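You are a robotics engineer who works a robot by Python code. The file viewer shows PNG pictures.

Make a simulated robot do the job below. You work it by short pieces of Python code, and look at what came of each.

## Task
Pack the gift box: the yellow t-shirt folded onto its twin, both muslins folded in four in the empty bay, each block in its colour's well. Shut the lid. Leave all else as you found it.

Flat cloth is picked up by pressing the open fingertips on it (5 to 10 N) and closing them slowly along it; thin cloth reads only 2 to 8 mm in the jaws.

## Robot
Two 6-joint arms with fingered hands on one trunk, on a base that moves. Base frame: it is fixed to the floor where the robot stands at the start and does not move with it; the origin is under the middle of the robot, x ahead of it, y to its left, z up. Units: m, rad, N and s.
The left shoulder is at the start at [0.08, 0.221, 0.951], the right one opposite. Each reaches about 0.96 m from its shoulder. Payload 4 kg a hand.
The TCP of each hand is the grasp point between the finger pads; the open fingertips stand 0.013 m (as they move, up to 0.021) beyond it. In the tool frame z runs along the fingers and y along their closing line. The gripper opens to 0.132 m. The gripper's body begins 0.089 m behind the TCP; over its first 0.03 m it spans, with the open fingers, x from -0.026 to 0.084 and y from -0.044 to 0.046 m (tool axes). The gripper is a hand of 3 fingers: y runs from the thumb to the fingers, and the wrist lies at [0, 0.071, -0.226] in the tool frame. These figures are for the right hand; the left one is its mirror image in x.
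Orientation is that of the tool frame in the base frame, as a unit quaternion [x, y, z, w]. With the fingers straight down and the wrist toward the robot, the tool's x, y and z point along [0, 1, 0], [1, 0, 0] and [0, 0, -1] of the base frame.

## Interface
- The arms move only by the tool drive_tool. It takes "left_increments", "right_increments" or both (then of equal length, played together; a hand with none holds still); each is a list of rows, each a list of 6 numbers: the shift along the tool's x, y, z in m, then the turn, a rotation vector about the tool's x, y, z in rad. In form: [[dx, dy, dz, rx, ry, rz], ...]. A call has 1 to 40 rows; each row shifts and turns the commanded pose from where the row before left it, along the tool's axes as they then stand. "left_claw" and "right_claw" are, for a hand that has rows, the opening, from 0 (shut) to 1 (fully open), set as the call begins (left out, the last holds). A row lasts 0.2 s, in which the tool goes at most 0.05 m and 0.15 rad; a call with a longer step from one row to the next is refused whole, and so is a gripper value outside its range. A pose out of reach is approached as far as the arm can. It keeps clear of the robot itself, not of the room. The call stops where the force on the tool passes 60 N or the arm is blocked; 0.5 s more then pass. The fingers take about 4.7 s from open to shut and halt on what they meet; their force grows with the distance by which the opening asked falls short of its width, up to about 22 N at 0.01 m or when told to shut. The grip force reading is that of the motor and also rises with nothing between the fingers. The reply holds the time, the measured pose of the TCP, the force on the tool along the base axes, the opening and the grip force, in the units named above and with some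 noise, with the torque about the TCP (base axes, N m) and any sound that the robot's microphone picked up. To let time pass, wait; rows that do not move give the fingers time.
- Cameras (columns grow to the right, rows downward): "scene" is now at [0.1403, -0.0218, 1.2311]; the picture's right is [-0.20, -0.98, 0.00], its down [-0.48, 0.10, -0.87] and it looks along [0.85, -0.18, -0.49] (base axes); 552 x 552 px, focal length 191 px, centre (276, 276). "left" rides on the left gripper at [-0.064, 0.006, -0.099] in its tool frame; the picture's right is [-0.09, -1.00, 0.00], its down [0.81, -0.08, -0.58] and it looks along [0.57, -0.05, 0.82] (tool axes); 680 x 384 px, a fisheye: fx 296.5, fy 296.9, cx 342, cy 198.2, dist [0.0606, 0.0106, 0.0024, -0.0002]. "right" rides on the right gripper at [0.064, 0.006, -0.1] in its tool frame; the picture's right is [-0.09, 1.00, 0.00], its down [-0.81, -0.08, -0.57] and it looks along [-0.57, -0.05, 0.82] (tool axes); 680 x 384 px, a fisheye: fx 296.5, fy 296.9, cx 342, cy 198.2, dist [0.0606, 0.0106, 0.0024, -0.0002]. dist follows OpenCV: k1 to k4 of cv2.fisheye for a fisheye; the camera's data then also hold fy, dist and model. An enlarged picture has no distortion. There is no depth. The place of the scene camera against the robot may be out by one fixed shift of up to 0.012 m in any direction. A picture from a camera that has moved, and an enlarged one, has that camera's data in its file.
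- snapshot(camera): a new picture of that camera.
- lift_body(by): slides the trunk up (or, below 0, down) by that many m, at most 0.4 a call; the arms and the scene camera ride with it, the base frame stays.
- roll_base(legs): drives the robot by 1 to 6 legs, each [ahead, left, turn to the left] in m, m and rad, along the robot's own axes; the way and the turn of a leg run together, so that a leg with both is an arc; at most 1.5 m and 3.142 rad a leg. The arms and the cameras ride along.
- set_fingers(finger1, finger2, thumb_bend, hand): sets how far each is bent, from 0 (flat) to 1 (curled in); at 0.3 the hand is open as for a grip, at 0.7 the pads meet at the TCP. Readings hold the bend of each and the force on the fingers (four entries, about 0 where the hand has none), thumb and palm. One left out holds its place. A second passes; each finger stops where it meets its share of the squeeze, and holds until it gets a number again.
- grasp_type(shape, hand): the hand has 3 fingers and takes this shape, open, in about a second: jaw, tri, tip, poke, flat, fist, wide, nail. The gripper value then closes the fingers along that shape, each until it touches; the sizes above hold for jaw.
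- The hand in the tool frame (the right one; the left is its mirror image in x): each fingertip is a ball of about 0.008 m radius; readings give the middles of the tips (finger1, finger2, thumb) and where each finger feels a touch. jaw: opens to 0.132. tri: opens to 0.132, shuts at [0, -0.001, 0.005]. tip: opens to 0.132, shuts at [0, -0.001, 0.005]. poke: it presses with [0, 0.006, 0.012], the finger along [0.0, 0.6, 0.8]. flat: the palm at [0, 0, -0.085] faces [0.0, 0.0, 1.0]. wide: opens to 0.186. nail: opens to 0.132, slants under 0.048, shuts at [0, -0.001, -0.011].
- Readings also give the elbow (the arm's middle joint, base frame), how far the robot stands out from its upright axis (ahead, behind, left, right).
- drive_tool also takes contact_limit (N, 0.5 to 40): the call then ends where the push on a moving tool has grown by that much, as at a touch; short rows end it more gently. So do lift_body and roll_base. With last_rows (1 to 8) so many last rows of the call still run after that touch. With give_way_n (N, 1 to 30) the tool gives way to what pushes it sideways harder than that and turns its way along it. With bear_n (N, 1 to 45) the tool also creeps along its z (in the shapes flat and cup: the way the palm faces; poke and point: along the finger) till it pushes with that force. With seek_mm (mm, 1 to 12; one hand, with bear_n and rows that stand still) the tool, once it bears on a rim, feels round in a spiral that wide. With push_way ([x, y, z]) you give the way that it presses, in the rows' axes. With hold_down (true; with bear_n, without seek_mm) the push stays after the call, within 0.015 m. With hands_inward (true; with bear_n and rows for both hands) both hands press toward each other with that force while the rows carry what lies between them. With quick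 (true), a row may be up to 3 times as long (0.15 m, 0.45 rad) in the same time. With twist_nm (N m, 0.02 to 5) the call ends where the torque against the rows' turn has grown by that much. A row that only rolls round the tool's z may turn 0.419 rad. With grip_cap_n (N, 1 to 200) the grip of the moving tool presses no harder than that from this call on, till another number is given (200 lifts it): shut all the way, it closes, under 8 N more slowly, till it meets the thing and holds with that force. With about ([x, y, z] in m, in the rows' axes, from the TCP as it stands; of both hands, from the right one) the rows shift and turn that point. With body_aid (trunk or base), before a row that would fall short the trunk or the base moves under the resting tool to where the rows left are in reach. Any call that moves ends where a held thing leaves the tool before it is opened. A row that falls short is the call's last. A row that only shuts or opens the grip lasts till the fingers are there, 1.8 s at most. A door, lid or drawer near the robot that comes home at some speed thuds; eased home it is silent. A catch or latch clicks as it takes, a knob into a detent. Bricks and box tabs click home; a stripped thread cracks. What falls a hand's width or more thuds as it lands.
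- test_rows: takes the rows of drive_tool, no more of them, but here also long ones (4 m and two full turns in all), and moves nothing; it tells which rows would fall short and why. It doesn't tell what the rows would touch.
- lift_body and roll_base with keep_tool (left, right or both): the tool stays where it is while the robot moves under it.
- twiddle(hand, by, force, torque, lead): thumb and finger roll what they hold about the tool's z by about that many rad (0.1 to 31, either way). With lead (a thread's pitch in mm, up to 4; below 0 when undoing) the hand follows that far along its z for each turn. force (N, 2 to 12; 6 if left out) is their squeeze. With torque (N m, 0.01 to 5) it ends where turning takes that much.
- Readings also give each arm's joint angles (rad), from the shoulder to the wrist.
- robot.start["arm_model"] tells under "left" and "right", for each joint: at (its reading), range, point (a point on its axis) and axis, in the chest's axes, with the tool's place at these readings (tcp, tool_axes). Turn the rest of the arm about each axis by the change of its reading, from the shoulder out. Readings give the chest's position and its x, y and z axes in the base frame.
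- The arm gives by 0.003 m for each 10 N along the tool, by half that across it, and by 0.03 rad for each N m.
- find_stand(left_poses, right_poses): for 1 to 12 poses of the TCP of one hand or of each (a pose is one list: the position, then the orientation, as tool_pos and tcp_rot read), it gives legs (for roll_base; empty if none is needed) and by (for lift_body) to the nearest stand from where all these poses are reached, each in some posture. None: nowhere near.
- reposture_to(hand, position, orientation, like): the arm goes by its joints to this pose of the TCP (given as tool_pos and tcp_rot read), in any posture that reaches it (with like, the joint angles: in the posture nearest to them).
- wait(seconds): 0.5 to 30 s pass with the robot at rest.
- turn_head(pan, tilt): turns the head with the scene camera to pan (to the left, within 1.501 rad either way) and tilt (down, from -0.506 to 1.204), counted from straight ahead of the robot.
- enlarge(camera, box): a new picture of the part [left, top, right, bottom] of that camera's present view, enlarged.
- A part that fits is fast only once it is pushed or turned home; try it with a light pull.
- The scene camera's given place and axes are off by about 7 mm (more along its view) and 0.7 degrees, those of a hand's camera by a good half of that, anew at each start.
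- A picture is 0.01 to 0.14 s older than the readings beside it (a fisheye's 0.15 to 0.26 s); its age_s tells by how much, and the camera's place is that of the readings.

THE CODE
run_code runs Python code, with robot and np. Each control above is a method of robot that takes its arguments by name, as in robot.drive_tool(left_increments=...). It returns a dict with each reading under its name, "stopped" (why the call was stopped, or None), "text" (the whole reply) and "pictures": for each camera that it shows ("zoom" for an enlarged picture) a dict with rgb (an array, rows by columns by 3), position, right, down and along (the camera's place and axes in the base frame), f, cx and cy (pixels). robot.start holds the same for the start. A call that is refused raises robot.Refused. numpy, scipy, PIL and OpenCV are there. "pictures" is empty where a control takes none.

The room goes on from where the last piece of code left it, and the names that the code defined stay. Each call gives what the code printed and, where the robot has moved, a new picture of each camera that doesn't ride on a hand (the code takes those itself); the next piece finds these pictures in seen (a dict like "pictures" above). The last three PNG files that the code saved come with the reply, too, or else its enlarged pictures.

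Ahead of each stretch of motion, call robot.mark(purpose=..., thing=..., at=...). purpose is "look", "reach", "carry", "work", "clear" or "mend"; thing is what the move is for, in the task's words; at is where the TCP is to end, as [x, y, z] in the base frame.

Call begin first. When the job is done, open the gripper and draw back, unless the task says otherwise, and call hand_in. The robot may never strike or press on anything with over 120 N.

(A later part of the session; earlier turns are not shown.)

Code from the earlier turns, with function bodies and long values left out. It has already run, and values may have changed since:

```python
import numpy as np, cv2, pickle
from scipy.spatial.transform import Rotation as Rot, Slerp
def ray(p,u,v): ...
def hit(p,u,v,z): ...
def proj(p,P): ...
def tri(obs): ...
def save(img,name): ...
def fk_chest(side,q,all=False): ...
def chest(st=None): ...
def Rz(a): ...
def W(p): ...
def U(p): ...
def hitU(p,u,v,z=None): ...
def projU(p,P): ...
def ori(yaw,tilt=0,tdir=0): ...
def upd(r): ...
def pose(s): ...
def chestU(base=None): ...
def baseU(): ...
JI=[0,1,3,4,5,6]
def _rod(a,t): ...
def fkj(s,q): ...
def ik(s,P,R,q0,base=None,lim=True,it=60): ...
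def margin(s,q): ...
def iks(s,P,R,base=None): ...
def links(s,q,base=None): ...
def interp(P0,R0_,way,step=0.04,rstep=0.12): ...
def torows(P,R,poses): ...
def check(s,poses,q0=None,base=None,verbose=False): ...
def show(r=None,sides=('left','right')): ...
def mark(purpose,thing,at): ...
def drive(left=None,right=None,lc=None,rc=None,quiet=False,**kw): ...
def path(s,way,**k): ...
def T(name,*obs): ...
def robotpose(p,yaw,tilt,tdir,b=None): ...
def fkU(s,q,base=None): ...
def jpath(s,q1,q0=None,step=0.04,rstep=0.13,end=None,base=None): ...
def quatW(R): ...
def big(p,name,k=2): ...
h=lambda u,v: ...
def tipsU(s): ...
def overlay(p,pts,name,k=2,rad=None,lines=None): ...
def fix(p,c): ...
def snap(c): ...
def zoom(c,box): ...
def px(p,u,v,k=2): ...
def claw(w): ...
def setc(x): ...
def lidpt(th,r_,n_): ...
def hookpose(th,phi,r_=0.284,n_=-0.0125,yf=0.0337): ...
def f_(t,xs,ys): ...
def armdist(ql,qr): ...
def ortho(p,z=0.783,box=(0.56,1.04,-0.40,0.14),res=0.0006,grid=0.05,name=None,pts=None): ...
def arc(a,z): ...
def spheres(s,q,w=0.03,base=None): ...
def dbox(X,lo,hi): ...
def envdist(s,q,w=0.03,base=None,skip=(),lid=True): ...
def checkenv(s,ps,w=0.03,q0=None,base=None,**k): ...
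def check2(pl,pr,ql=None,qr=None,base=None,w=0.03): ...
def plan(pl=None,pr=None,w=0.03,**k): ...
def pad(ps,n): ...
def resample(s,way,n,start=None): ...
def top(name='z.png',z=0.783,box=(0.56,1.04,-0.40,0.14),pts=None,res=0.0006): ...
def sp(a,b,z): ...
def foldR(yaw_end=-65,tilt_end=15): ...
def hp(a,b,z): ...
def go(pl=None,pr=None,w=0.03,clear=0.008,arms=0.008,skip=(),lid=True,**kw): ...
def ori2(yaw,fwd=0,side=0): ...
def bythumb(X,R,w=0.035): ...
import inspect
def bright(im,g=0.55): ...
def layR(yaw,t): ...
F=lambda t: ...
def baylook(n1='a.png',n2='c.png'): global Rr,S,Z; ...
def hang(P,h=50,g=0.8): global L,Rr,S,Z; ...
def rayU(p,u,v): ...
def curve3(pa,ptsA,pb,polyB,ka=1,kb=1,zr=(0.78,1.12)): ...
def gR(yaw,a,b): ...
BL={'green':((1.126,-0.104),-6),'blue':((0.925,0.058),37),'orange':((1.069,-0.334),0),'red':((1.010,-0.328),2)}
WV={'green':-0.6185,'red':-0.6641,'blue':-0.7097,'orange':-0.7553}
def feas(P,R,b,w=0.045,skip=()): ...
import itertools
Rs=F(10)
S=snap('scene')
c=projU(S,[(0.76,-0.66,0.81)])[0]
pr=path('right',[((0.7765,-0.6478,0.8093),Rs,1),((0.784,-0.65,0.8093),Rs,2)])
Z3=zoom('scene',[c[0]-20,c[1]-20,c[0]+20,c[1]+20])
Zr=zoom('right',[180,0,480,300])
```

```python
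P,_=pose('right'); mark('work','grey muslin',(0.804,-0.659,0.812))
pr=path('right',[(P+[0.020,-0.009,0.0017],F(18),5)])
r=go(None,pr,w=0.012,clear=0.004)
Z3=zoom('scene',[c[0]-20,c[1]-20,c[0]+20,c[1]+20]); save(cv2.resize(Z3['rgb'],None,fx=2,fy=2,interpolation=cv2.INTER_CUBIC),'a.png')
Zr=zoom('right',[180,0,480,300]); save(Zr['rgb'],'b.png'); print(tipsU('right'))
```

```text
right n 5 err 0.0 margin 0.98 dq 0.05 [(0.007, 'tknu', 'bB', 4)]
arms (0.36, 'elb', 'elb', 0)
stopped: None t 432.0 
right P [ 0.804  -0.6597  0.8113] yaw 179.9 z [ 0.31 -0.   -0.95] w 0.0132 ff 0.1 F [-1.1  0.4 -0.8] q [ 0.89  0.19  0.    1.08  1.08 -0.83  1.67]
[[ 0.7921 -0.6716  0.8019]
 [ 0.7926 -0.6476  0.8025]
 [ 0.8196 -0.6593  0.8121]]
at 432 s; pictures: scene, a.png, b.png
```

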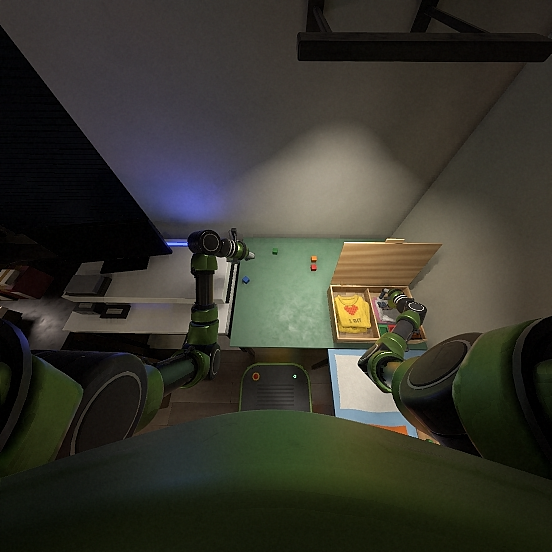

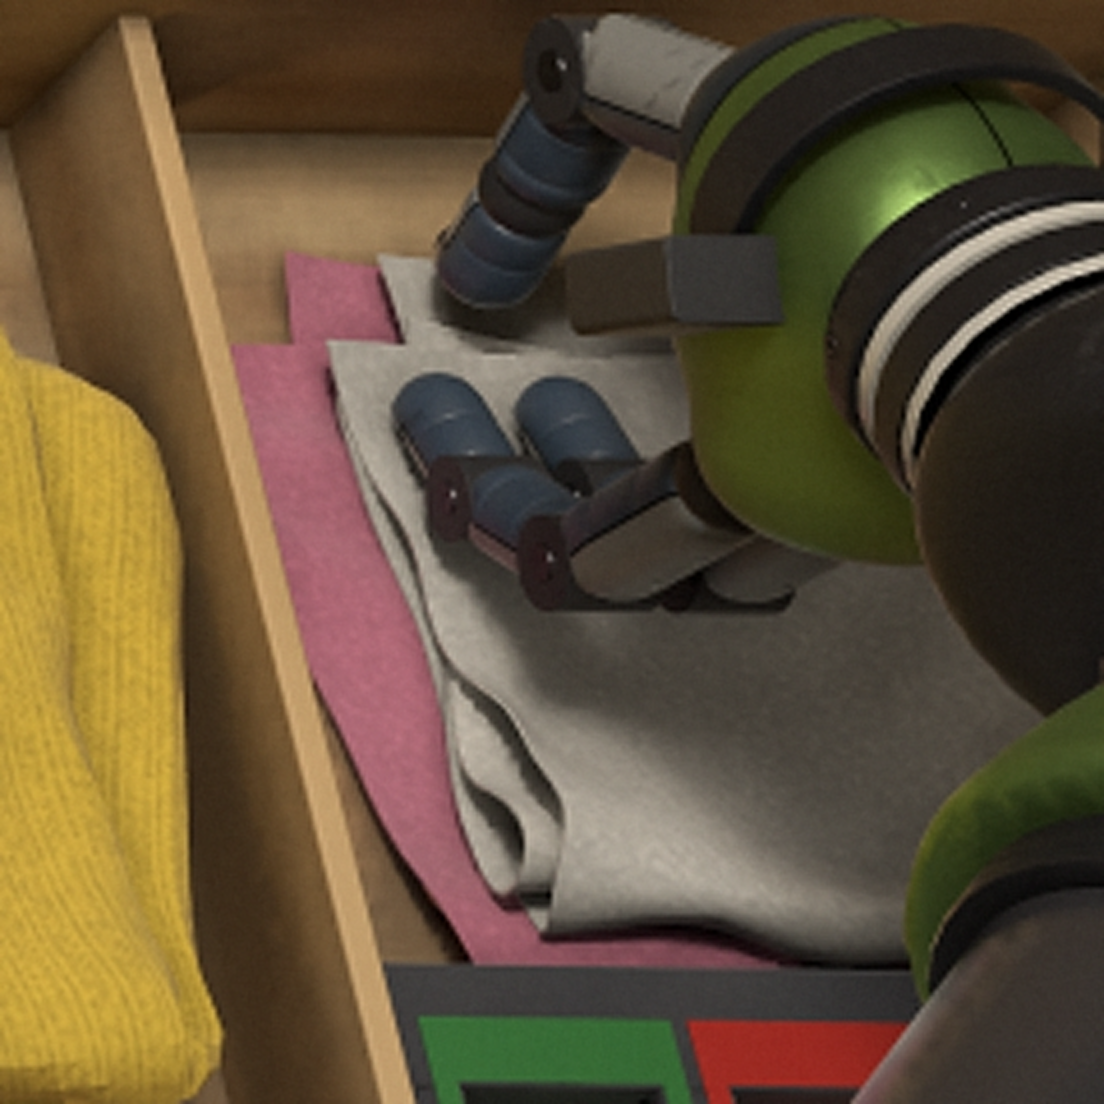

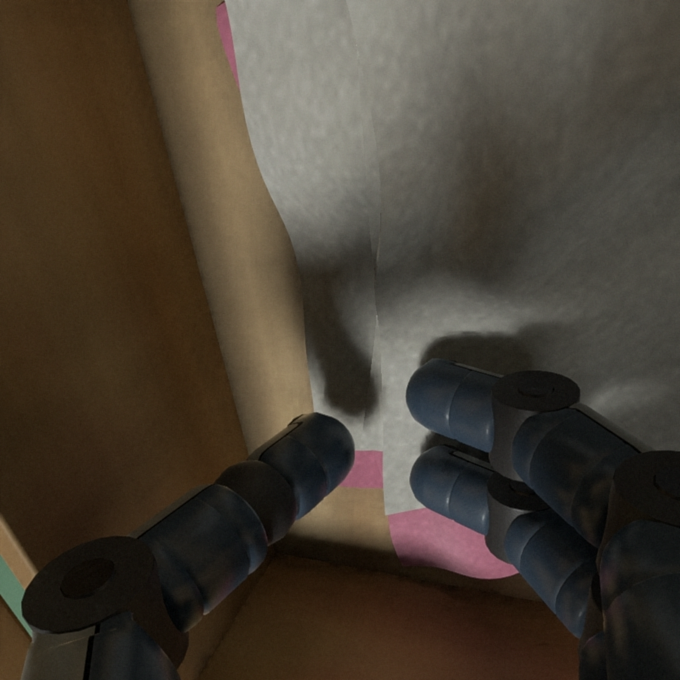

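```python
def gRs(s,yaw,a,b):
    sg=1 if s=='right' else -1
    return ori(yaw)@Rot.from_euler('y',sg*a,degrees=True).as_matrix()@Rot.from_euler('x',-b,degrees=True).as_matrix()
print(gRs('left',90,30,0)[:,2].round(2),gRs('left',90,0,-10)[:,2].round(2))
b0=baseU()
for cz in(1.26,1.30,1.34,1.38):
    b=(b0[0],b0[1],b0[2],cz); print('chest',cz)
    for name in('red','orange','green'):
        (u,v),ang=BL[name]; o=[]
        for a,bb in itertools.product((15,25,35,45),(0,-10)):
            q,e=ik('left',np.array([u,v,0.803]),gRs('left',90+ang,a,bb),[-0.5,0.6,0,0.9,0.6,-0.8,1.8],b)
            if e<0.001 and q[3]>0.4: o.append((a,bb,round(float(q[3]),2),round(float(q[5]),2),envdist('left',q,0.05,b)[0]))
        print('  ',name,o)
    for name in('green','orange'):
        o=[]
        for a in(0,10,20):
            for z in(0.864,0.92):
                q,e=ik('right',np.array([0.638,WV[name],z]),gRs('right',180,a,0),[1.1,0.2,0,1.8,0.7,-1.6,2.0],b); o.append((a,z,round(float(e),3),round(float(margin('right',q)),2)))
        print('   place',name,o,q.round(2))
```

```text
[ 0.5  -0.   -0.87] [-0.   -0.17 -0.98]
chest 1.26
   red [(15, 0, 0.57, -0.96, 0.02), (15, -10, 0.72, -0.99, 0.012), (25, 0, 0.83, -0.92, 0.018), (25, -10, 0.92, -0.91, 0.01), (35, 0, 0.97, -0.81, 0.015), (35, -10, 1.04, -0.8, 0.008), (45, 0, 1.04, -0.67, 0.012), (45, -10, 1.1, -0.66, 0.006)]
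   orange [(35, 0, 0.45, -0.62, 0.015), (35, -10, 0.58, -0.7, 0.008), (45, 0, 0.65, -0.53, 0.012), (45, -10, 0.72, -0.59, 0.006)]
   green [(25, 0, 0.61, -1.14, 0.018), (25, -10, 0.46, -1.18, 0.01), (35, 0, 0.87, -1.07, 0.015), (35, -10, 0.77, -1.14, 0.008), (45, 0, 1.0, -0.96, 0.012), (45, -10, 0.9, -1.06, 0.006)]
   place green [(0, 0.864, 0.0, 0.16), (0, 0.92, 0.0, 0.01), (10, 0.864, 0.0, 0.22), (10, 0.92, 0.0, 0.1), (20, 0.864, 0.0, 0.15), (20, 0.92, 0.0, 0.07)] [ 0.89 -0.02  0.    2.5   0.34 -1.77  2.32]
   place orange [(0, 0.864, 0.0, 0.17), (0, 0.92, 0.0, 0.06), (10, 0.864, 0.0, 0.27), (10, 0.92, 0.0, 0.14), (20, 0.864, 0.0, 0.4), (20, 0.92, 0.0, 0.26)] [ 1.12  0.24  0.    2.16  0.48 -1.75  2.15]
chest 1.3
   red [(15, -10, 0.5, -0.87, 0.012), (25, 0, 0.67, -0.79, 0.018), (25, -10, 0.77, -0.81, 0.01), (35, 0, 0.83, -0.69, 0.015), (35, -10, 0.9, -0.7, 0.008), (45, 0, 0.9, -0.54, 0.012), (45, -10, 0.96, -0.56, 0.006)]
   orange [(45, -10, 0.45, -0.48, 0.006)]
   green [(35, 0, 0.7, -0.97, 0.015), (35, -10, 0.55, -1.05, 0.008), (45, 0, 0.85, -0.87, 0.012), (45, -10, 0.72, -0.99, 0.006)]
   place green [(0, 0.864, 0.0, 0.27), (0, 0.92, 0.0, 0.12), (10, 0.864, 0.0, 0.29), (10, 0.92, 0.0, 0.19), (20, 0.864, 0.0, 0.23), (20, 0.92, 0.0, 0.12)] [ 0.89 -0.11  0.    2.44  0.34 -1.63  2.27]
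   place orange [(0, 0.864, 0.0, 0.26), (0, 0.92, 0.0, 0.14), (10, 0.864, 0.0, 0.37), (10, 0.92, 0.0, 0.24), (20, 0.864, 0.0, 0.51), (20, 0.92, 0.0, 0.36)] [ 1.12  0.17  0.    2.11  0.48 -1.65  2.1 ]
chest 1.34
   red [(25, -10, 0.53, -0.69, 0.01), (35, 0, 0.62, -0.54, 0.015), (35, -10, 0.71, -0.59, 0.008), (45, 0, 0.7, -0.39, 0.012), (45, -10, 0.78, -0.45, 0.006)]
   orange []
   green [(45, 0, 0.63, -0.77, 0.012)]
   place green [(0, 0.864, 0.0, 0.37), (0, 0.92, 0.0, 0.22), (10, 0.864, 0.0, 0.37), (10, 0.92, 0.0, 0.26), (20, 0.864, 0.0, 0.31), (20, 0.92, 0.0, 0.2)] [ 0.89 -0.18  0.    2.37  0.34 -1.49  2.22]
   place orange [(0, 0.864, 0.0, 0.35), (0, 0.92, 0.0, 0.23), (10, 0.864, 0.0, 0.46), (10, 0.92, 0.0, 0.33), (20, 0.864, 0.0, 0.61), (20, 0.92, 0.0, 0.46)] [ 1.12  0.12  0.    2.05  0.48 -1.54  2.04]
chest 1.38
   red [(45, -10, 0.45, -0.35, 0.006)]
   orange []
   green []
   place green [(0, 0.864, 0.0, 0.47), (0, 0.92, 0.0, 0.33), (10, 0.864, 0.0, 0.46), (10, 0.92, 0.0, 0.33), (20, 0.864, 0.0, 0.41), (20, 0.92, 0.0, 0.28)] [ 0.89 -0.24  0.    2.29  0.34 -1.36  2.18]
   place orange [(0, 0.864, 0.0, 0.43), (0, 0.92, 0.0, 0.31), (10, 0.864, 0.0, 0.56), (10, 0.92, 0.0, 0.42), (20, 0.864, 0.0, 0.71), (20, 0.92, 0.0, 0.57)] [ 1.12  0.07  0.    1.97  0.48 -1.44  1.99]
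at 432 s; pictures: none, as the robot has not moved
```

```python
for cz in(1.19,1.22,1.25):
    b=(b0[0],b0[1],b0[2],cz); print('chest',cz)
    for name in('red','orange','green'):
        (u,v),ang=BL[name]; o=[]
        for a in(15,20,25,30,35):
            q,e=ik('left',np.array([u,v,0.802]),gRs('left',90+ang,a,0),[-0.5,0.6,0,0.9,0.6,-0.8,1.8],b)
            if e<0.001 and q[3]>0.4: o.append((a,round(float(q[3]),2),envdist('left',q,0.05,b)[0]))
        print('  ',name,o)
    for P in((0.88,-0.22),(0.90,-0.14),(0.92,-0.07)):
        q,e=ik('left',np.array([*P,0.802]),gRs('left',60,28,0),[-0.5,0.3,0,1.5,0.6,-1.3,1.8],b); q2,e2=ik('left',np.array([*P,0.87]),gRs('left',60,28,0),q,b)
        print('   stage',P,round(e,3),round(e2,3),q.round(2)[JI],round(margin('left',q2),2),envdist('left',q,0.05,b))
    for P,R in(((0.76,-0.55,0.93),ori(180,25,-20)),((0.76,-0.62,0.93),ori(180,25,-20)),((0.74,-0.66,0.92),ori(180,20,-20))):
        q,e=ik('right',np.array(P),R,[0.9,0,0,2,0.8,-1.3,2],b); print('   park',P,round(e,3),q.round(2)[JI],round(margin('right',q),2),envdist('right',q,0.03,b),links('right',q,b)[3].round(2))
b=(b0[0],b0[1],b0[2],1.33)
for P in((0.88,-0.22),(0.90,-0.14),(0.92,-0.07)):
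    q,e=ik('right',np.array([*P,0.807]),gRs('right',-120,8,0),[-0.2,0.3,0,1.5,0.6,-1.3,2.2],b); print('pick',P,round(e,3),q.round(2)[JI],envdist('right',q,0.05,b))
for a in(5,8,12):
    q,e=ik('right',np.array([0.925,0.058,0.807]),gRs('right',-53,a,0),[-0.5,0.6,0,0.9,0.6,-1.3,1.5],b); print('blue',a,round(e,3),q.round(2)[JI],envdist('right',q,0.05,b))
```

```text
chest 1.19
   red [(15, 0.81, 0.019), (20, 0.92, 0.018), (25, 1.01, 0.017), (30, 1.08, 0.015), (35, 1.14, 0.014)]
   orange [(25, 0.48, 0.017), (30, 0.66, 0.015), (35, 0.77, 0.014)]
   green [(15, 0.42, 0.02), (20, 0.69, 0.018), (25, 0.85, 0.017), (30, 0.96, 0.015), (35, 1.05, 0.014)]
   stage (0.88, -0.22) 0.0 0.0 [-0.47  0.37  1.75  0.73 -1.65  1.57] 0.23 (0.016, 'mid', 'table')
   stage (0.9, -0.14) 0.0 0.0 [-0.3   0.34  1.79  0.81 -1.76  1.48] 0.13 (0.012, 'elb', 'table')
   stage (0.92, -0.07) 0.0 0.0 [-0.15  0.35  1.78  0.87 -1.86  1.38] 0.04 (0.006, 'elb', 'desk')
   park (0.76, -0.55, 0.93) 0.0 [ 0.74  0.13  2.52  0.56 -1.61  2.7 ] 0.05 (-0.015, 'elb', 'table') [ 0.46 -0.39  0.82]
   park (0.76, -0.62, 0.93) 0.0 [ 0.9   0.23  2.37  0.69 -1.62  2.6 ] 0.2 (-0.004, 'elb', 'table') [ 0.47 -0.43  0.83]
   park (0.74, -0.66, 0.92) 0.0 [ 0.98  0.3   2.26  0.73 -1.71  2.56] 0.3 (0.005, 'elb', 'table') [ 0.48 -0.45  0.84]
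chest 1.22
   red [(15, 0.72, 0.019), (20, 0.85, 0.018), (25, 0.95, 0.017), (30, 1.02, 0.015), (35, 1.08, 0.014)]
   orange [(30, 0.53, 0.015), (35, 0.67, 0.014)]
   green [(20, 0.58, 0.018), (25, 0.76, 0.017), (30, 0.89, 0.015), (35, 0.98, 0.014)]
   stage (0.88, -0.22) 0.0 0.0 [-0.47  0.34  1.7   0.73 -1.59  1.52] 0.28 (0.016, 'mid', 'table')
   stage (0.9, -0.14) 0.0 0.0 [-0.3   0.31  1.75  0.8  -1.71  1.42] 0.18 (0.016, 'mid', 'table')
   stage (0.92, -0.07) 0.0 0.0 [-0.15  0.32  1.73  0.85 -1.8   1.32] 0.09 (0.016, 'mid', 'table')
   park (0.76, -0.55, 0.93) 0.0 [ 0.74  0.04  2.49  0.56 -1.52  2.64] 0.08 (0.009, 'elb', 'table') [ 0.44 -0.37  0.85]
   park (0.76, -0.62, 0.93) 0.0 [ 0.9   0.16  2.34  0.69 -1.54  2.54] 0.23 (0.018, 'elb', 'table') [ 0.46 -0.41  0.86]
   park (0.74, -0.66, 0.92) 0.0 [ 0.98  0.23  2.24  0.73 -1.64  2.5 ] 0.33 (0.026, 'elb', 'table') [ 0.47 -0.43  0.86]
chest 1.25
   red [(15, 0.61, 0.019), (20, 0.76, 0.018), (25, 0.86, 0.017), (30, 0.94, 0.015), (35, 1.0, 0.014)]
   orange [(35, 0.51, 0.014)]
   green [(25, 0.65, 0.017), (30, 0.8, 0.015), (35, 0.9, 0.014)]
   stage (0.88, -0.22) 0.0 0.0 [-0.47  0.31  1.65  0.73 -1.53  1.47] 0.34 (0.016, 'mid', 'table')
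   stage (0.9, -0.14) 0.0 0.0 [-0.3   0.28  1.69  0.79 -1.65  1.36] 0.23 (0.016, 'mid', 'table')
   stage (0.92, -0.07) 0.0 0.0 [-0.15  0.29  1.67  0.84 -1.75  1.26] 0.14 (0.016, 'mid', 'table')
   park (0.76, -0.55, 0.93) 0.0 [ 0.74 -0.03  2.45  0.56 -1.42  2.58] 0.12 (0.036, 'elb', 'table') [ 0.42 -0.35  0.87]
   park (0.76, -0.62, 0.93) 0.0 [ 0.9   0.09  2.3   0.69 -1.46  2.48] 0.26 (0.042, 'elb', 'table') [ 0.44 -0.39  0.88]
   park (0.74, -0.66, 0.92) 0.0 [ 0.98  0.17  2.21  0.73 -1.57  2.44] 0.36 (0.05, 'elb', 'table') [ 0.45 -0.42  0.89]
pick (0.88, -0.22) 0.0 [-0.15  0.13  1.74  0.46 -1.33  2.22] (0.026, 'mid', 'table')
pick (0.9, -0.14) 0.0 [-0.31  0.24  1.6   0.38 -1.24  2.35] (0.026, 'mid', 'table')
pick (0.92, -0.07) 0.0 [-0.43  0.36  1.43  0.31 -1.15  2.45] (0.026, 'mid', 'table')
blue 5 0.0 [-0.52  0.85  0.59  0.71 -1.48  1.34] (0.011, 'tknu', 'shelf')
blue 8 0.0 [-0.52  0.78  0.71  0.71 -1.49  1.34] (0.011, 'tmid', 'desk')
blue 12 0.0 [-0.51  0.71  0.84  0.72 -1.48  1.33] (0.012, 'tmid', 'desk')
at 432 s; pictures: none, as the robot has not moved
```

```python
mark('clear','grey muslin',(0.765,-0.62,0.935))
Rpark=ori(180,22,-15)
pr=path('right',[((0.802,-0.6597,0.825),F(18),2),((0.785,-0.65,0.885),F(20),3),((0.765,-0.62,0.935),Rpark,3)])
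RL=gRs('left',92,22,0)
pl=resample('left',[((0.965,-0.27,1.158),RL)],12)
b=(b0[0],b0[1],b0[2],1.22)
q,e=ik('left',np.array([0.965,-0.27,0.875]),RL,[-0.5,0.3,0,1.5,0.6,-1.3,1.8],b); print(e,q.round(2),envdist('left',q,0.055,b))
for dz in(0,0.07,0.14,0.21,0.28):
    bb=(b0[0],b0[1],b0[2],1.22+dz); qr_,e=ik('right',np.array([0.765,-0.62,0.935]),Rpark,[0.9,0.1,0,2,0.8,-1.3,2.3],bb)
    print(dz,envdist('left',q,0.055,bb),envdist('right',qr_,0.02,bb),round(margin('right',qr_),2),min(round(float(np.linalg.norm(x-y)-r1-r2),3) for _,x,r1 in spheres('left',q,0.055,bb) for _,y,r2 in spheres('right',qr_,0.02,bb)))
plan(pl,pr,w=0.055)
```

```text
1.4926291655624594e-05 [-0.58  0.66  0.    1.42  0.38 -1.4   2.11] (0.073, 'tknu', 'lid')
0 (0.073, 'tknu', 'lid') (0.024, 'elb', 'table') 0.26 0.264
0.07 (0.061, 'tknu', 'lid') (0.072, 'tip', 'div') 0.34 0.243
0.14 (0.052, 'tknu', 'lid') (0.072, 'tip', 'div') 0.47 0.23
0.21 (0.045, 'tknu', 'lid') (0.073, 'tip', 'div') 0.62 0.224
0.28 (0.073, 'tmid', 'lid') (0.072, 'tip', 'div') 0.81 0.222
left n 12 err 0.0 margin 0.33 dq 0.08 q [-0.58  0.66  0.    1.42  0.38 -1.4   2.11] step 0.028 0.00 [(0.074, 'tmid', 'lid', 11), (0.168, 'tip', 'shelf', 0)]
right n 8 err 0.0001 margin 0.82 dq 0.11 q [ 0.89 -0.09  0.    1.75  0.88 -0.97  1.97] step 0.021 0.03 [(-0.002, 'tmid', 'bB', 0), (0.037, 'tmid', 'lid', 4), (0.045, 'tip', 'div', 5)]
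arms (0.223, 'elb', 'elb', 11)
at 432 s; pictures: none, as the robot has not moved
```

```python
r=go(pl,pr,w=0.013,clear=0.005,lc=claw(0.055))
baylook('a.png','b.png')
mark('reach','red block',(0.965,-0.27,0.875))
r=upd(robot.lift_body(by=round(1.22-baseU()[3],3),keep_tool='right')); show(r); print(baseU())
L=snap('left'); ortho(L,0.809,(0.96,1.11,-0.39,-0.27),res=0.00015,grid=0.01,name='c.png')
```

```text
left n 12 err 0.0 margin 0.33 dq 0.08 [(0.086, 'tknu', 'lid', 11), (0.18, 'tip', 'shelf', 0)]
right n 8 err 0.0001 margin 0.82 dq 0.11 [(0.008, 'tknu', 'bB', 0), (0.046, 'tip', 'div', 4)]
arms (0.223, 'elb', 'elb', 11)
stopped: None t 435.0 
left P [ 0.965  -0.2706  1.1578] yaw 92.3 z [ 0.37  0.02 -0.93] w 0.0543 ff 0.0 F [0.1 1.  0.2] q [-0.58  0.66  0.    1.44  0.37 -1.4   2.11]
right P [ 0.7649 -0.6205  0.9349] yaw -179.1 z [ 0.36 -0.09 -0.93] w 0.0132 ff 0.0 F [-0.6 -0.7 -1. ] q [ 0.89 -0.1   0.    1.76  0.88 -0.98  1.98]
stopped: None t 439.7 
left P [ 0.9652 -0.2698  0.8756] yaw 92.3 z [ 0.37  0.02 -0.93] w 0.0543 ff 0.1 F [-0.2  0.1  1.8] q [-0.58  0.66  0.    1.44  0.38 -1.4   2.11]
right P [ 0.7647 -0.6201  0.9355] yaw -179.1 z [ 0.36 -0.09 -0.93] w 0.0132 ff 0.1 F [-0.6 -0.2 -0.1] q [ 0.89  0.22  0.    2.31  0.7  -1.61  2.6 ]
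(np.float64(0.31707853388055746), np.float64(-0.11230184037742298), np.float64(0.43001095500736375), np.float64(1.2206))
at 440 s; pictures: scene, a.png, b.png, c.png
```

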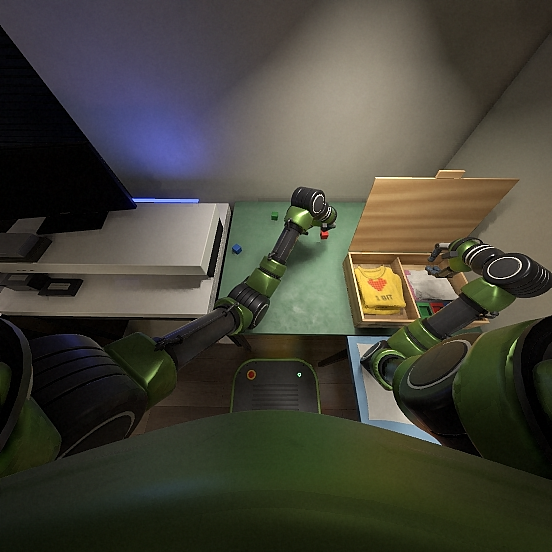

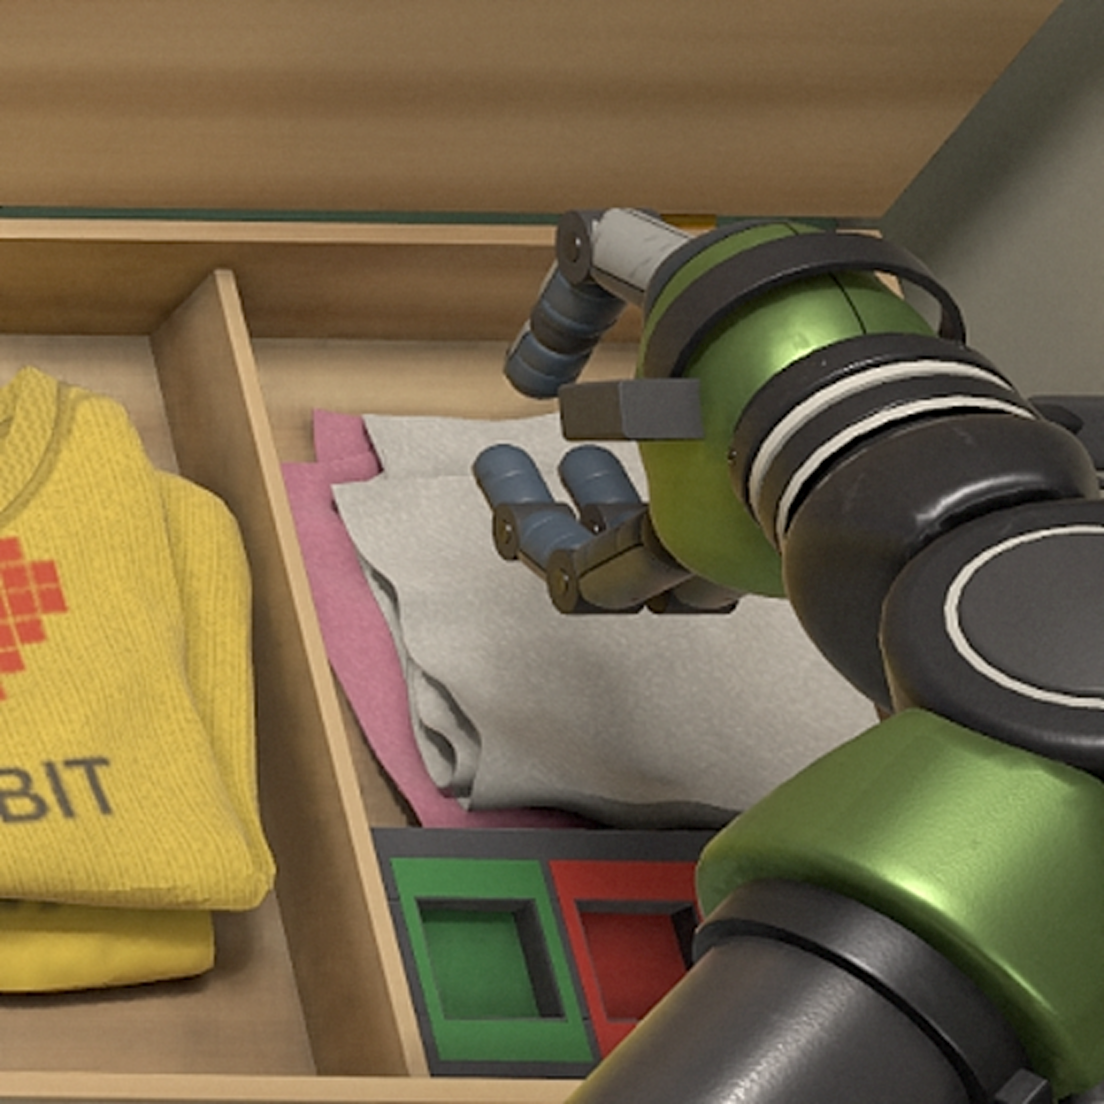

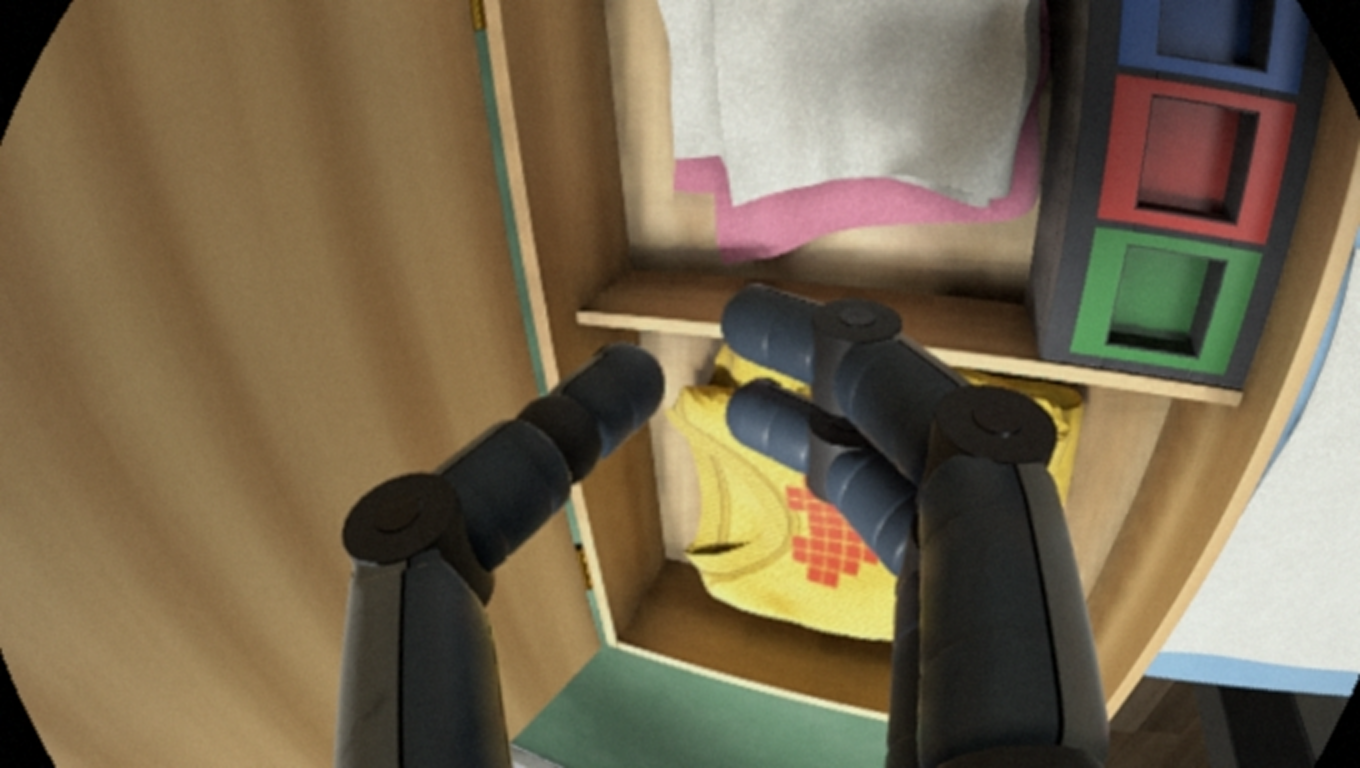

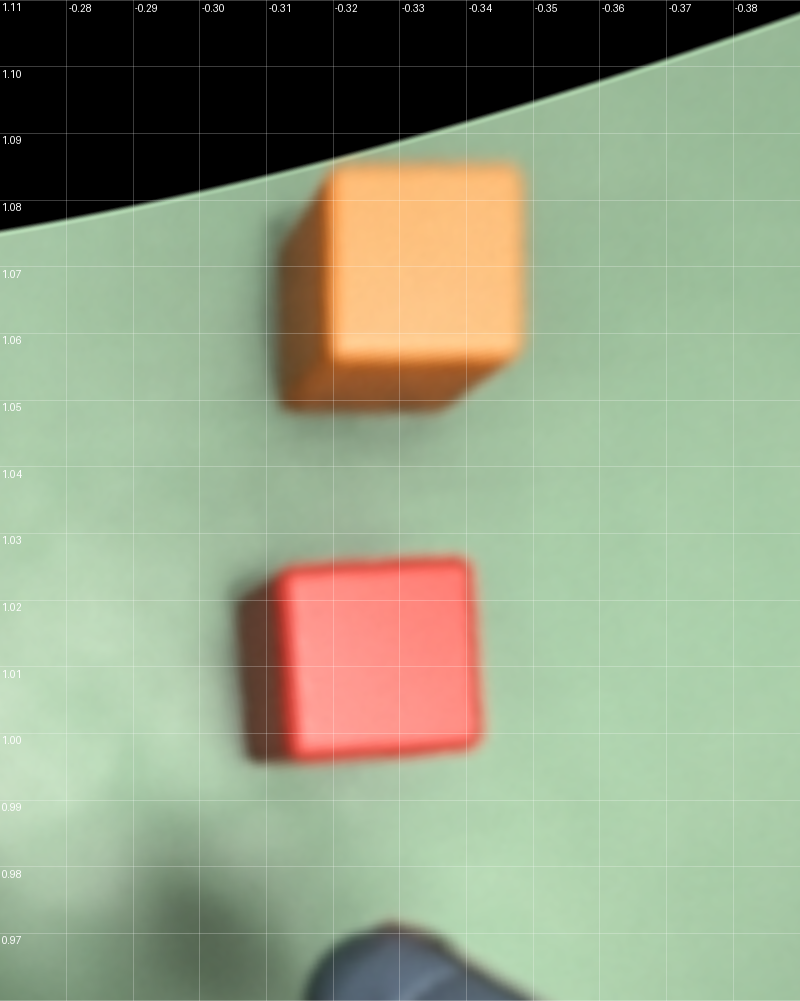

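```python
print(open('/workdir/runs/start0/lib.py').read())
print(pose('left')); print(pose('right'))
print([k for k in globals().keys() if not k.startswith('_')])
```

```text
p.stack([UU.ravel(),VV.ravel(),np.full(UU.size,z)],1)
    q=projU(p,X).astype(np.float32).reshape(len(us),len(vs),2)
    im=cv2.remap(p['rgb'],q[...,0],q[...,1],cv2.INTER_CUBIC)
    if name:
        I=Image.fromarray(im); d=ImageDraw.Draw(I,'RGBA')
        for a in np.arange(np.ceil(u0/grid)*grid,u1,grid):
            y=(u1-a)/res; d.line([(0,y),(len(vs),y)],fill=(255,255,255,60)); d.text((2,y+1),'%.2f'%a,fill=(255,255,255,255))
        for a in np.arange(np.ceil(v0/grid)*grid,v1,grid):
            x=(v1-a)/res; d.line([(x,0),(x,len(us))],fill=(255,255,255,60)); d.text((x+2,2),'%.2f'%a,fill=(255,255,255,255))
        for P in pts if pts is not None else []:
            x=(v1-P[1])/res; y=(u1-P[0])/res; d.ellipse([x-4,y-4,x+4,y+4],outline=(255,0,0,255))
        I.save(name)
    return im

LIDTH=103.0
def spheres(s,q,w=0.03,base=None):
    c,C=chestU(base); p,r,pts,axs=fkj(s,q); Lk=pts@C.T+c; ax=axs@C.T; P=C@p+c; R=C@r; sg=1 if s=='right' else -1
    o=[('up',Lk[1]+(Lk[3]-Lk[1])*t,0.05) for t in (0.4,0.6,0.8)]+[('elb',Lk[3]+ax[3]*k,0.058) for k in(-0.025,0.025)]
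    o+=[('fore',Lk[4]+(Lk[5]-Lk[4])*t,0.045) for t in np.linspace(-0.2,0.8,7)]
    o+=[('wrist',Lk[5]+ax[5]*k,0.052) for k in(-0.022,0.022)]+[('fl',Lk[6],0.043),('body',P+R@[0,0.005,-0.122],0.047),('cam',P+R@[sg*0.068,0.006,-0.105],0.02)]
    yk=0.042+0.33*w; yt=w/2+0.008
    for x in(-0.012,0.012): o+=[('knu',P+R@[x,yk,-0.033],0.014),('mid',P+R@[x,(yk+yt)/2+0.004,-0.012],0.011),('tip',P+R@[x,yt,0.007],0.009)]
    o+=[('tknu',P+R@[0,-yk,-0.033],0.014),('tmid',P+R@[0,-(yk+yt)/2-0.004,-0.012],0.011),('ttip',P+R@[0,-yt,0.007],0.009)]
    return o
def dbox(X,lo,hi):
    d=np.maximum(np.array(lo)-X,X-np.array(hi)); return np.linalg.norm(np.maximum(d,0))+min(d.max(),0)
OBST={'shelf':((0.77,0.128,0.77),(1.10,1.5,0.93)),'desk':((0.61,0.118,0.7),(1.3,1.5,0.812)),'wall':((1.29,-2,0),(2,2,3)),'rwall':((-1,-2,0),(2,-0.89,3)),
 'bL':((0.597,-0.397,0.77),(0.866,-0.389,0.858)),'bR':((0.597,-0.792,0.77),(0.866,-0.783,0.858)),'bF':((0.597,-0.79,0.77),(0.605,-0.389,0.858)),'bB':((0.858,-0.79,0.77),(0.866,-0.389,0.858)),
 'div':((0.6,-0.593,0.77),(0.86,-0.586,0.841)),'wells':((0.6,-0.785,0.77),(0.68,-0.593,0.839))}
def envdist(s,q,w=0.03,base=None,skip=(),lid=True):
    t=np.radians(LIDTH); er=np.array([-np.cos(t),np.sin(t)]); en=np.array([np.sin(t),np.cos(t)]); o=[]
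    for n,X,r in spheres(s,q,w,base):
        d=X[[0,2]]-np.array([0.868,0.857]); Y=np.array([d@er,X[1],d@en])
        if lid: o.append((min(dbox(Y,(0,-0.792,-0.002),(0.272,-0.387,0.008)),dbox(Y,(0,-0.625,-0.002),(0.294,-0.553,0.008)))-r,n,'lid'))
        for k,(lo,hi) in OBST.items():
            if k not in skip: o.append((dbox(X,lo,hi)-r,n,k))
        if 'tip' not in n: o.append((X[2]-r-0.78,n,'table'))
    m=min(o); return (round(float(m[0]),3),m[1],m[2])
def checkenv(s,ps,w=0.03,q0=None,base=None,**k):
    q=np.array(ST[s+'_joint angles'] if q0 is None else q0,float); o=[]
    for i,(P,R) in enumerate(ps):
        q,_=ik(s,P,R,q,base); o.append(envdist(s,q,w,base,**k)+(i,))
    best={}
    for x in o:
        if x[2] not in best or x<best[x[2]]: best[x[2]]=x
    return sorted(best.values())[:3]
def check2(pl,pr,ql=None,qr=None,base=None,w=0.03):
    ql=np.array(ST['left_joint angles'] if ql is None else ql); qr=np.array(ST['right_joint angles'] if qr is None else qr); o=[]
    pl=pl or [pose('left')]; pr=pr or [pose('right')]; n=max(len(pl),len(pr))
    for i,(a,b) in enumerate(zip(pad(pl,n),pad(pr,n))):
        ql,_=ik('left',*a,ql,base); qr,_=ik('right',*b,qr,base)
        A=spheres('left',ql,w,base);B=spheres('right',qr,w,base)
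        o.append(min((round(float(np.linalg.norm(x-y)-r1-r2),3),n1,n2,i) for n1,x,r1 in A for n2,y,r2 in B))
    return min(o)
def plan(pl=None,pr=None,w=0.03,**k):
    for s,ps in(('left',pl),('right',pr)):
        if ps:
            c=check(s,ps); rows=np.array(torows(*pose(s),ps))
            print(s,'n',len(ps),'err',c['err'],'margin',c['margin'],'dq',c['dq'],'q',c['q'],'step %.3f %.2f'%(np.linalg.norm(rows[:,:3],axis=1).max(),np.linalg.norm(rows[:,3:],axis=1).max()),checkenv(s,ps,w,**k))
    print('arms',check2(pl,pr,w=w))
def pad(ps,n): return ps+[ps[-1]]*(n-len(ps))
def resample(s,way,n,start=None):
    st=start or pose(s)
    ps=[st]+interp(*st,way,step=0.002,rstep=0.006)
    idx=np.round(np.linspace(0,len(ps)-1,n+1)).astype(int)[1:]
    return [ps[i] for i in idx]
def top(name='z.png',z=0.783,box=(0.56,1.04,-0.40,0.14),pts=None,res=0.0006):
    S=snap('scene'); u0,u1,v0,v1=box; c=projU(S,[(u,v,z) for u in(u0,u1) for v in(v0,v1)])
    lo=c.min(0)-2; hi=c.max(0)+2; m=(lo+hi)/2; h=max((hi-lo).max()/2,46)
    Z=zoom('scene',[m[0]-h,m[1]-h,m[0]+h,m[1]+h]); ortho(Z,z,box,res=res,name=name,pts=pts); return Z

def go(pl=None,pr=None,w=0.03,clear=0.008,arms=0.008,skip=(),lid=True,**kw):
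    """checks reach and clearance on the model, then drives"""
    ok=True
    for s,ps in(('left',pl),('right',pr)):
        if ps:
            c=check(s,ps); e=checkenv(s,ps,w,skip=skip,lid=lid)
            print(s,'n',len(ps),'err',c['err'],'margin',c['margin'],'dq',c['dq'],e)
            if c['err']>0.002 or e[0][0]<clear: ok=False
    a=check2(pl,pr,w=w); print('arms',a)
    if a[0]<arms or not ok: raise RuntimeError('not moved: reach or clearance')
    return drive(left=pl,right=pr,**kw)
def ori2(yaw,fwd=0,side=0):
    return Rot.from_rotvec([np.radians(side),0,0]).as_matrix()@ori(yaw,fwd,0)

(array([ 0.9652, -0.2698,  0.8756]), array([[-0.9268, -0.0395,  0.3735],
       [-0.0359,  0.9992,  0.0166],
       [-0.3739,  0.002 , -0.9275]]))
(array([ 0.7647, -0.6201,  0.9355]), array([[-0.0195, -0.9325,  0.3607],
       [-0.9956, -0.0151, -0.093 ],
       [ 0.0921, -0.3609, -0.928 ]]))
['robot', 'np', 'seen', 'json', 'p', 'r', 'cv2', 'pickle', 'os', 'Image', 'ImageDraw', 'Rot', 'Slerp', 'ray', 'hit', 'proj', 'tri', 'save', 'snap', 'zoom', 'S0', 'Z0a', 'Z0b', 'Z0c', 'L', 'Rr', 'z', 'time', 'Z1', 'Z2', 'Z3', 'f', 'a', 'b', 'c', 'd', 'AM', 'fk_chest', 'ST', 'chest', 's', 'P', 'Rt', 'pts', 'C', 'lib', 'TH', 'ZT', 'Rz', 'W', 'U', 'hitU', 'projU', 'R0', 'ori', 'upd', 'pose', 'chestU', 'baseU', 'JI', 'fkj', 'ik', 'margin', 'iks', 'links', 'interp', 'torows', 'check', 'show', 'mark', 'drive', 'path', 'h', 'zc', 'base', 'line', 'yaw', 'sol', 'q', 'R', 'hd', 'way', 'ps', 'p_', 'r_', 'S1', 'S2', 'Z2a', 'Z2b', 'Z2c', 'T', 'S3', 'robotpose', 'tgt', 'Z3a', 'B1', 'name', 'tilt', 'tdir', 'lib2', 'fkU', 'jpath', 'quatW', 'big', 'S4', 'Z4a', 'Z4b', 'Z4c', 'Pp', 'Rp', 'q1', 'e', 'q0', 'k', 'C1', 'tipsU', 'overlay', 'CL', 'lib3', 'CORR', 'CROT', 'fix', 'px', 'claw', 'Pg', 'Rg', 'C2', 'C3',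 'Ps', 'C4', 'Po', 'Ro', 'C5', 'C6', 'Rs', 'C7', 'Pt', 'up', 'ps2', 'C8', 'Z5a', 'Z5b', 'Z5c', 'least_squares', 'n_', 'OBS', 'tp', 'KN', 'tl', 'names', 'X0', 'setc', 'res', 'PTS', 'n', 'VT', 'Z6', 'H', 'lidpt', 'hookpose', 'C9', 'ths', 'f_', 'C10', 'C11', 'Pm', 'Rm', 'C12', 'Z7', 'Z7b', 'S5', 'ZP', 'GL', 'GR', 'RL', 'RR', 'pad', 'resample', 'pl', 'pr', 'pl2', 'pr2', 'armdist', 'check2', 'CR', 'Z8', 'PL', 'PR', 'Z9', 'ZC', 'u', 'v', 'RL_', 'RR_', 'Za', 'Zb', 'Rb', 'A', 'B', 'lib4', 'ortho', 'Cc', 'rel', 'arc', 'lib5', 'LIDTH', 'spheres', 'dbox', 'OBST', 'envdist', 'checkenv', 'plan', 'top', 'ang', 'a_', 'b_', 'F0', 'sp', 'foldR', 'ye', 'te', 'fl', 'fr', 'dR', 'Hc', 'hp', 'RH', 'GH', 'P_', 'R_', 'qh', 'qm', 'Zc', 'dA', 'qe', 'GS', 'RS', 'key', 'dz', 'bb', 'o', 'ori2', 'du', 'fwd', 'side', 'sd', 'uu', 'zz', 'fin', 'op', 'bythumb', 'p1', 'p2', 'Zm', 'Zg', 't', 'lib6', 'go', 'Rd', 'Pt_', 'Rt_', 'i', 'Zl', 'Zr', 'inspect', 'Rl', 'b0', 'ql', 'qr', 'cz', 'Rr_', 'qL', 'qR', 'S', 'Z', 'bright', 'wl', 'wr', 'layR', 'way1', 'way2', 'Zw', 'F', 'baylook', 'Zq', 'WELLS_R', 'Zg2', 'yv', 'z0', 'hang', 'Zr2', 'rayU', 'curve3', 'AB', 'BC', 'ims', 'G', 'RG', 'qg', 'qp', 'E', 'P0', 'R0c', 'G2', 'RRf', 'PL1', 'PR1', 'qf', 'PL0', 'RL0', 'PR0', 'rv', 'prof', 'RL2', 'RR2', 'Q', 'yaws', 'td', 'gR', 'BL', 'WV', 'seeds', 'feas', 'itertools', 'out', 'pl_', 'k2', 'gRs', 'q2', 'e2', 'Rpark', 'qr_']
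at 440 s; pictures: none, as the robot has not moved
```

```python
t_=open('/workdir/runs/start0/lib.py').read()
print(t_[:t_.find("LIDTH=103.0")][:9000])
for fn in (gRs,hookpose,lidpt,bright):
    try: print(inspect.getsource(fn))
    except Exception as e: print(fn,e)
print(BL,WV)
L=snap('left'); big(L,'l.png')
ortho(L,0.809,(0.95,1.17,-0.40,-0.18),res=0.0003,grid=0.02,name='o.png',pts=[(1.011,-0.327),(1.071,-0.3337)])
```

```text
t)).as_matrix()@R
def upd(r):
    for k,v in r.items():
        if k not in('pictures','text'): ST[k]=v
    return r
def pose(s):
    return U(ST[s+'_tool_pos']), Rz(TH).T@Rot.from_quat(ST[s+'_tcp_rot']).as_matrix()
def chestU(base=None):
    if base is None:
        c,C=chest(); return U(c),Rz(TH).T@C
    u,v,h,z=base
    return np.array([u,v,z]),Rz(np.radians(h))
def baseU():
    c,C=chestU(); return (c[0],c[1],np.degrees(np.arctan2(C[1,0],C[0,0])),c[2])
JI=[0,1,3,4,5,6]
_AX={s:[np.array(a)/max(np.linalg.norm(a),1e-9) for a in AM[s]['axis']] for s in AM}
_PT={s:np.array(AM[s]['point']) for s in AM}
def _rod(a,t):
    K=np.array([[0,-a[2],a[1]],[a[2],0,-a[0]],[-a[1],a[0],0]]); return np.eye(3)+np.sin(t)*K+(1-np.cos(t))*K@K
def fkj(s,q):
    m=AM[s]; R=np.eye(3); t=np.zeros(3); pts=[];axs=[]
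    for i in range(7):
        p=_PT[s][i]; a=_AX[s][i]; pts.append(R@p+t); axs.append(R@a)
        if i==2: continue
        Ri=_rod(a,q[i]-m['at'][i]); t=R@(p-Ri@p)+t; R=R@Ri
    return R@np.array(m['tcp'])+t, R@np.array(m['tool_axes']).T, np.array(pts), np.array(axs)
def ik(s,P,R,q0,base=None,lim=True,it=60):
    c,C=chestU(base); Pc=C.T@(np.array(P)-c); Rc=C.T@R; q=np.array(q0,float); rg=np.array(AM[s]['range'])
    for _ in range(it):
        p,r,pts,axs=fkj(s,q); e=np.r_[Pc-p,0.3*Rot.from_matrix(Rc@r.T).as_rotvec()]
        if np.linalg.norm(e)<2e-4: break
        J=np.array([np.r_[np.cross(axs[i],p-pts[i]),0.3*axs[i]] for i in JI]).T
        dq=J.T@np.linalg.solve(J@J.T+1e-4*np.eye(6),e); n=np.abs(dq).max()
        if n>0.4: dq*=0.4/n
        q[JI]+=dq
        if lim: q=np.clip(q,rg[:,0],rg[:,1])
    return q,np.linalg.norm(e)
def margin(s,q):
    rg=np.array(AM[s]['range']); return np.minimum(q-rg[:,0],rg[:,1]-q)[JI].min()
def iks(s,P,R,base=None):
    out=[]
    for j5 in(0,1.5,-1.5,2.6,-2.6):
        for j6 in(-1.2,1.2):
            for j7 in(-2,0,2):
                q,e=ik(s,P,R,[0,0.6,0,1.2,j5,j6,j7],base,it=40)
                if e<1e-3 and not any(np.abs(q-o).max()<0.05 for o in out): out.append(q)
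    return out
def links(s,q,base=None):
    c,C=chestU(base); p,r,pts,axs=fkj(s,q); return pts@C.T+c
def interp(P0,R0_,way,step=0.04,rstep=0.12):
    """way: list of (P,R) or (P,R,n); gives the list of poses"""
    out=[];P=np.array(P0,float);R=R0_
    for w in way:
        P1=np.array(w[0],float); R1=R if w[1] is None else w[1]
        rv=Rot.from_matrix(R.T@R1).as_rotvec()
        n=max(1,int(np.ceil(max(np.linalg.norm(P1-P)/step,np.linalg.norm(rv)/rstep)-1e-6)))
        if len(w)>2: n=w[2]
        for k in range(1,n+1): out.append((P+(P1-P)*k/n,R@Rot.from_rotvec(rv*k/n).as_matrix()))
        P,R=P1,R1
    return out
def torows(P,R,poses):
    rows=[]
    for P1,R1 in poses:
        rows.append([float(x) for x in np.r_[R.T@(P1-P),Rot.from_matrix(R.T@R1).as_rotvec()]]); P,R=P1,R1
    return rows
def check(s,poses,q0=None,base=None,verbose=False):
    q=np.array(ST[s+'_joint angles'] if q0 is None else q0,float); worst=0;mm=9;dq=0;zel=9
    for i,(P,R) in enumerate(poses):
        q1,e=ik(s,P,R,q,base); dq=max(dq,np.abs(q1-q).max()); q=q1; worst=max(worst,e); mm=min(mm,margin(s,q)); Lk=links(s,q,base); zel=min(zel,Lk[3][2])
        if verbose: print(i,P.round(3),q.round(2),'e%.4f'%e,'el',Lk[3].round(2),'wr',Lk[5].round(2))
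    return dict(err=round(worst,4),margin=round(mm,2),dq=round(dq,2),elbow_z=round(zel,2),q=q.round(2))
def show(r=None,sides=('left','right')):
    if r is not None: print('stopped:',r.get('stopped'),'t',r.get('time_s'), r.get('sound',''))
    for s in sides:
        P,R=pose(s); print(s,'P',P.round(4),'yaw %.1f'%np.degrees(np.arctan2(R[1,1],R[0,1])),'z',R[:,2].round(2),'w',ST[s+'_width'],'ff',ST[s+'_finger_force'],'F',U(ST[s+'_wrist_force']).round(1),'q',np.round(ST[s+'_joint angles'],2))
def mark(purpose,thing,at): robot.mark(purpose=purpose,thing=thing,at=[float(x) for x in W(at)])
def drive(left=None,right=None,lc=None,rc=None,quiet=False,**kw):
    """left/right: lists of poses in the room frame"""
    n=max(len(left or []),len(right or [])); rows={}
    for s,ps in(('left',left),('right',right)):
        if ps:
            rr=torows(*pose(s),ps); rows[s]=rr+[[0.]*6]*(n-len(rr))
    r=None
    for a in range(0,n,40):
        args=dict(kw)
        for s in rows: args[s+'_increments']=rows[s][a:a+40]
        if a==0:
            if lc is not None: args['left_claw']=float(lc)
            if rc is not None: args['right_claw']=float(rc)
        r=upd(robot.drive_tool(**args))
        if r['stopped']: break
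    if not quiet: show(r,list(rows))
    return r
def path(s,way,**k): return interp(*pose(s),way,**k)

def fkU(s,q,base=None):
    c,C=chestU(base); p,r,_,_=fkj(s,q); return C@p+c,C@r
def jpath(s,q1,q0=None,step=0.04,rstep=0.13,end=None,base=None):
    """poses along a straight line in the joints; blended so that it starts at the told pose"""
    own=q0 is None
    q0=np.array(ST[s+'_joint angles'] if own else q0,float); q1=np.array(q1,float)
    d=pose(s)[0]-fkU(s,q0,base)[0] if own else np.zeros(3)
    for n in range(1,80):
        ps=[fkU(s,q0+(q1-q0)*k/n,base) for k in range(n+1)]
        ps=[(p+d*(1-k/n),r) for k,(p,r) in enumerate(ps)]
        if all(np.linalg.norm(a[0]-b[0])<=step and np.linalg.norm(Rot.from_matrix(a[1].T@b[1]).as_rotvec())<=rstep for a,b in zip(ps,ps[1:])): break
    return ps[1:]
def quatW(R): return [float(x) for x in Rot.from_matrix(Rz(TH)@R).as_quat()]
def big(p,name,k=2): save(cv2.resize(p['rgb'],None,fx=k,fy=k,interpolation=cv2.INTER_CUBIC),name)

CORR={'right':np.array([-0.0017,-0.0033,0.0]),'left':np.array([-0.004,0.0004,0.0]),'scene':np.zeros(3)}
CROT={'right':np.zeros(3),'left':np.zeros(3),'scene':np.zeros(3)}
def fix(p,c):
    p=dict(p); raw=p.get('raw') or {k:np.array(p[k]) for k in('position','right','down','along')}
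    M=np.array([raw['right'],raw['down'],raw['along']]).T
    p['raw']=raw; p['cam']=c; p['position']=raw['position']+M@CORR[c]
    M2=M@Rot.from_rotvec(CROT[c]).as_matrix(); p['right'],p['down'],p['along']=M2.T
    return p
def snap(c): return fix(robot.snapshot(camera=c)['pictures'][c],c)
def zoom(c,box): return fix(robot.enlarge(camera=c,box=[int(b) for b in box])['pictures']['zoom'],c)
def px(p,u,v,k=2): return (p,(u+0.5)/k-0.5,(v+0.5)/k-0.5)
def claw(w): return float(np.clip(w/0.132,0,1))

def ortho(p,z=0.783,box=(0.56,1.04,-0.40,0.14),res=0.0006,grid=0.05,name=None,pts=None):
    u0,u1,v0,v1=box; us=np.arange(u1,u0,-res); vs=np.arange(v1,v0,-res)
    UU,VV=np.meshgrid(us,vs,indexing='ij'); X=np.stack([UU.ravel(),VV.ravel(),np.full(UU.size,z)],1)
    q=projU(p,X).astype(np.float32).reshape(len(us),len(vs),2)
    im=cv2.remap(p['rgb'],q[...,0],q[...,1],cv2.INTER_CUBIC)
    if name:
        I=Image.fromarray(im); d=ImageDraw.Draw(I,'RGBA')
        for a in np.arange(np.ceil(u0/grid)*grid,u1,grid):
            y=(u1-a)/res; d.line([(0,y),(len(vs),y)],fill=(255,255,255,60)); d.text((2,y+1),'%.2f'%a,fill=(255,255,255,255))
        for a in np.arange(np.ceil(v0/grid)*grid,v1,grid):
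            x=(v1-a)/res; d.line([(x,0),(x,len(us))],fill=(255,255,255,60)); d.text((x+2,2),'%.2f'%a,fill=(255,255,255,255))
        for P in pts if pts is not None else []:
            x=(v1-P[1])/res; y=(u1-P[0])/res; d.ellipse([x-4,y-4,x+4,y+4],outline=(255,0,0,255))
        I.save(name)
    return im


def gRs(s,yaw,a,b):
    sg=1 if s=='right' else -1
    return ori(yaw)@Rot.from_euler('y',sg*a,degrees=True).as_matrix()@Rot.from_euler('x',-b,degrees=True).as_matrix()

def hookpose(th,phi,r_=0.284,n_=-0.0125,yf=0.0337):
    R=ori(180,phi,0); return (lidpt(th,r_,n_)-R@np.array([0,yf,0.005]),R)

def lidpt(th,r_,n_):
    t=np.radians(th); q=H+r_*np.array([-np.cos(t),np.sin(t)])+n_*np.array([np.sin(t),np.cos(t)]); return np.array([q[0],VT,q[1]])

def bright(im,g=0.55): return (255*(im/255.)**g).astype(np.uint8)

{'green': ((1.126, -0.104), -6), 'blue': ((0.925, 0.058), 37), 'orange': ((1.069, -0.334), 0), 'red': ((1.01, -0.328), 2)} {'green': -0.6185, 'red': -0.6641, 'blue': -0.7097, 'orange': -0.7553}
at 440 s; pictures: l.png, o.png
```

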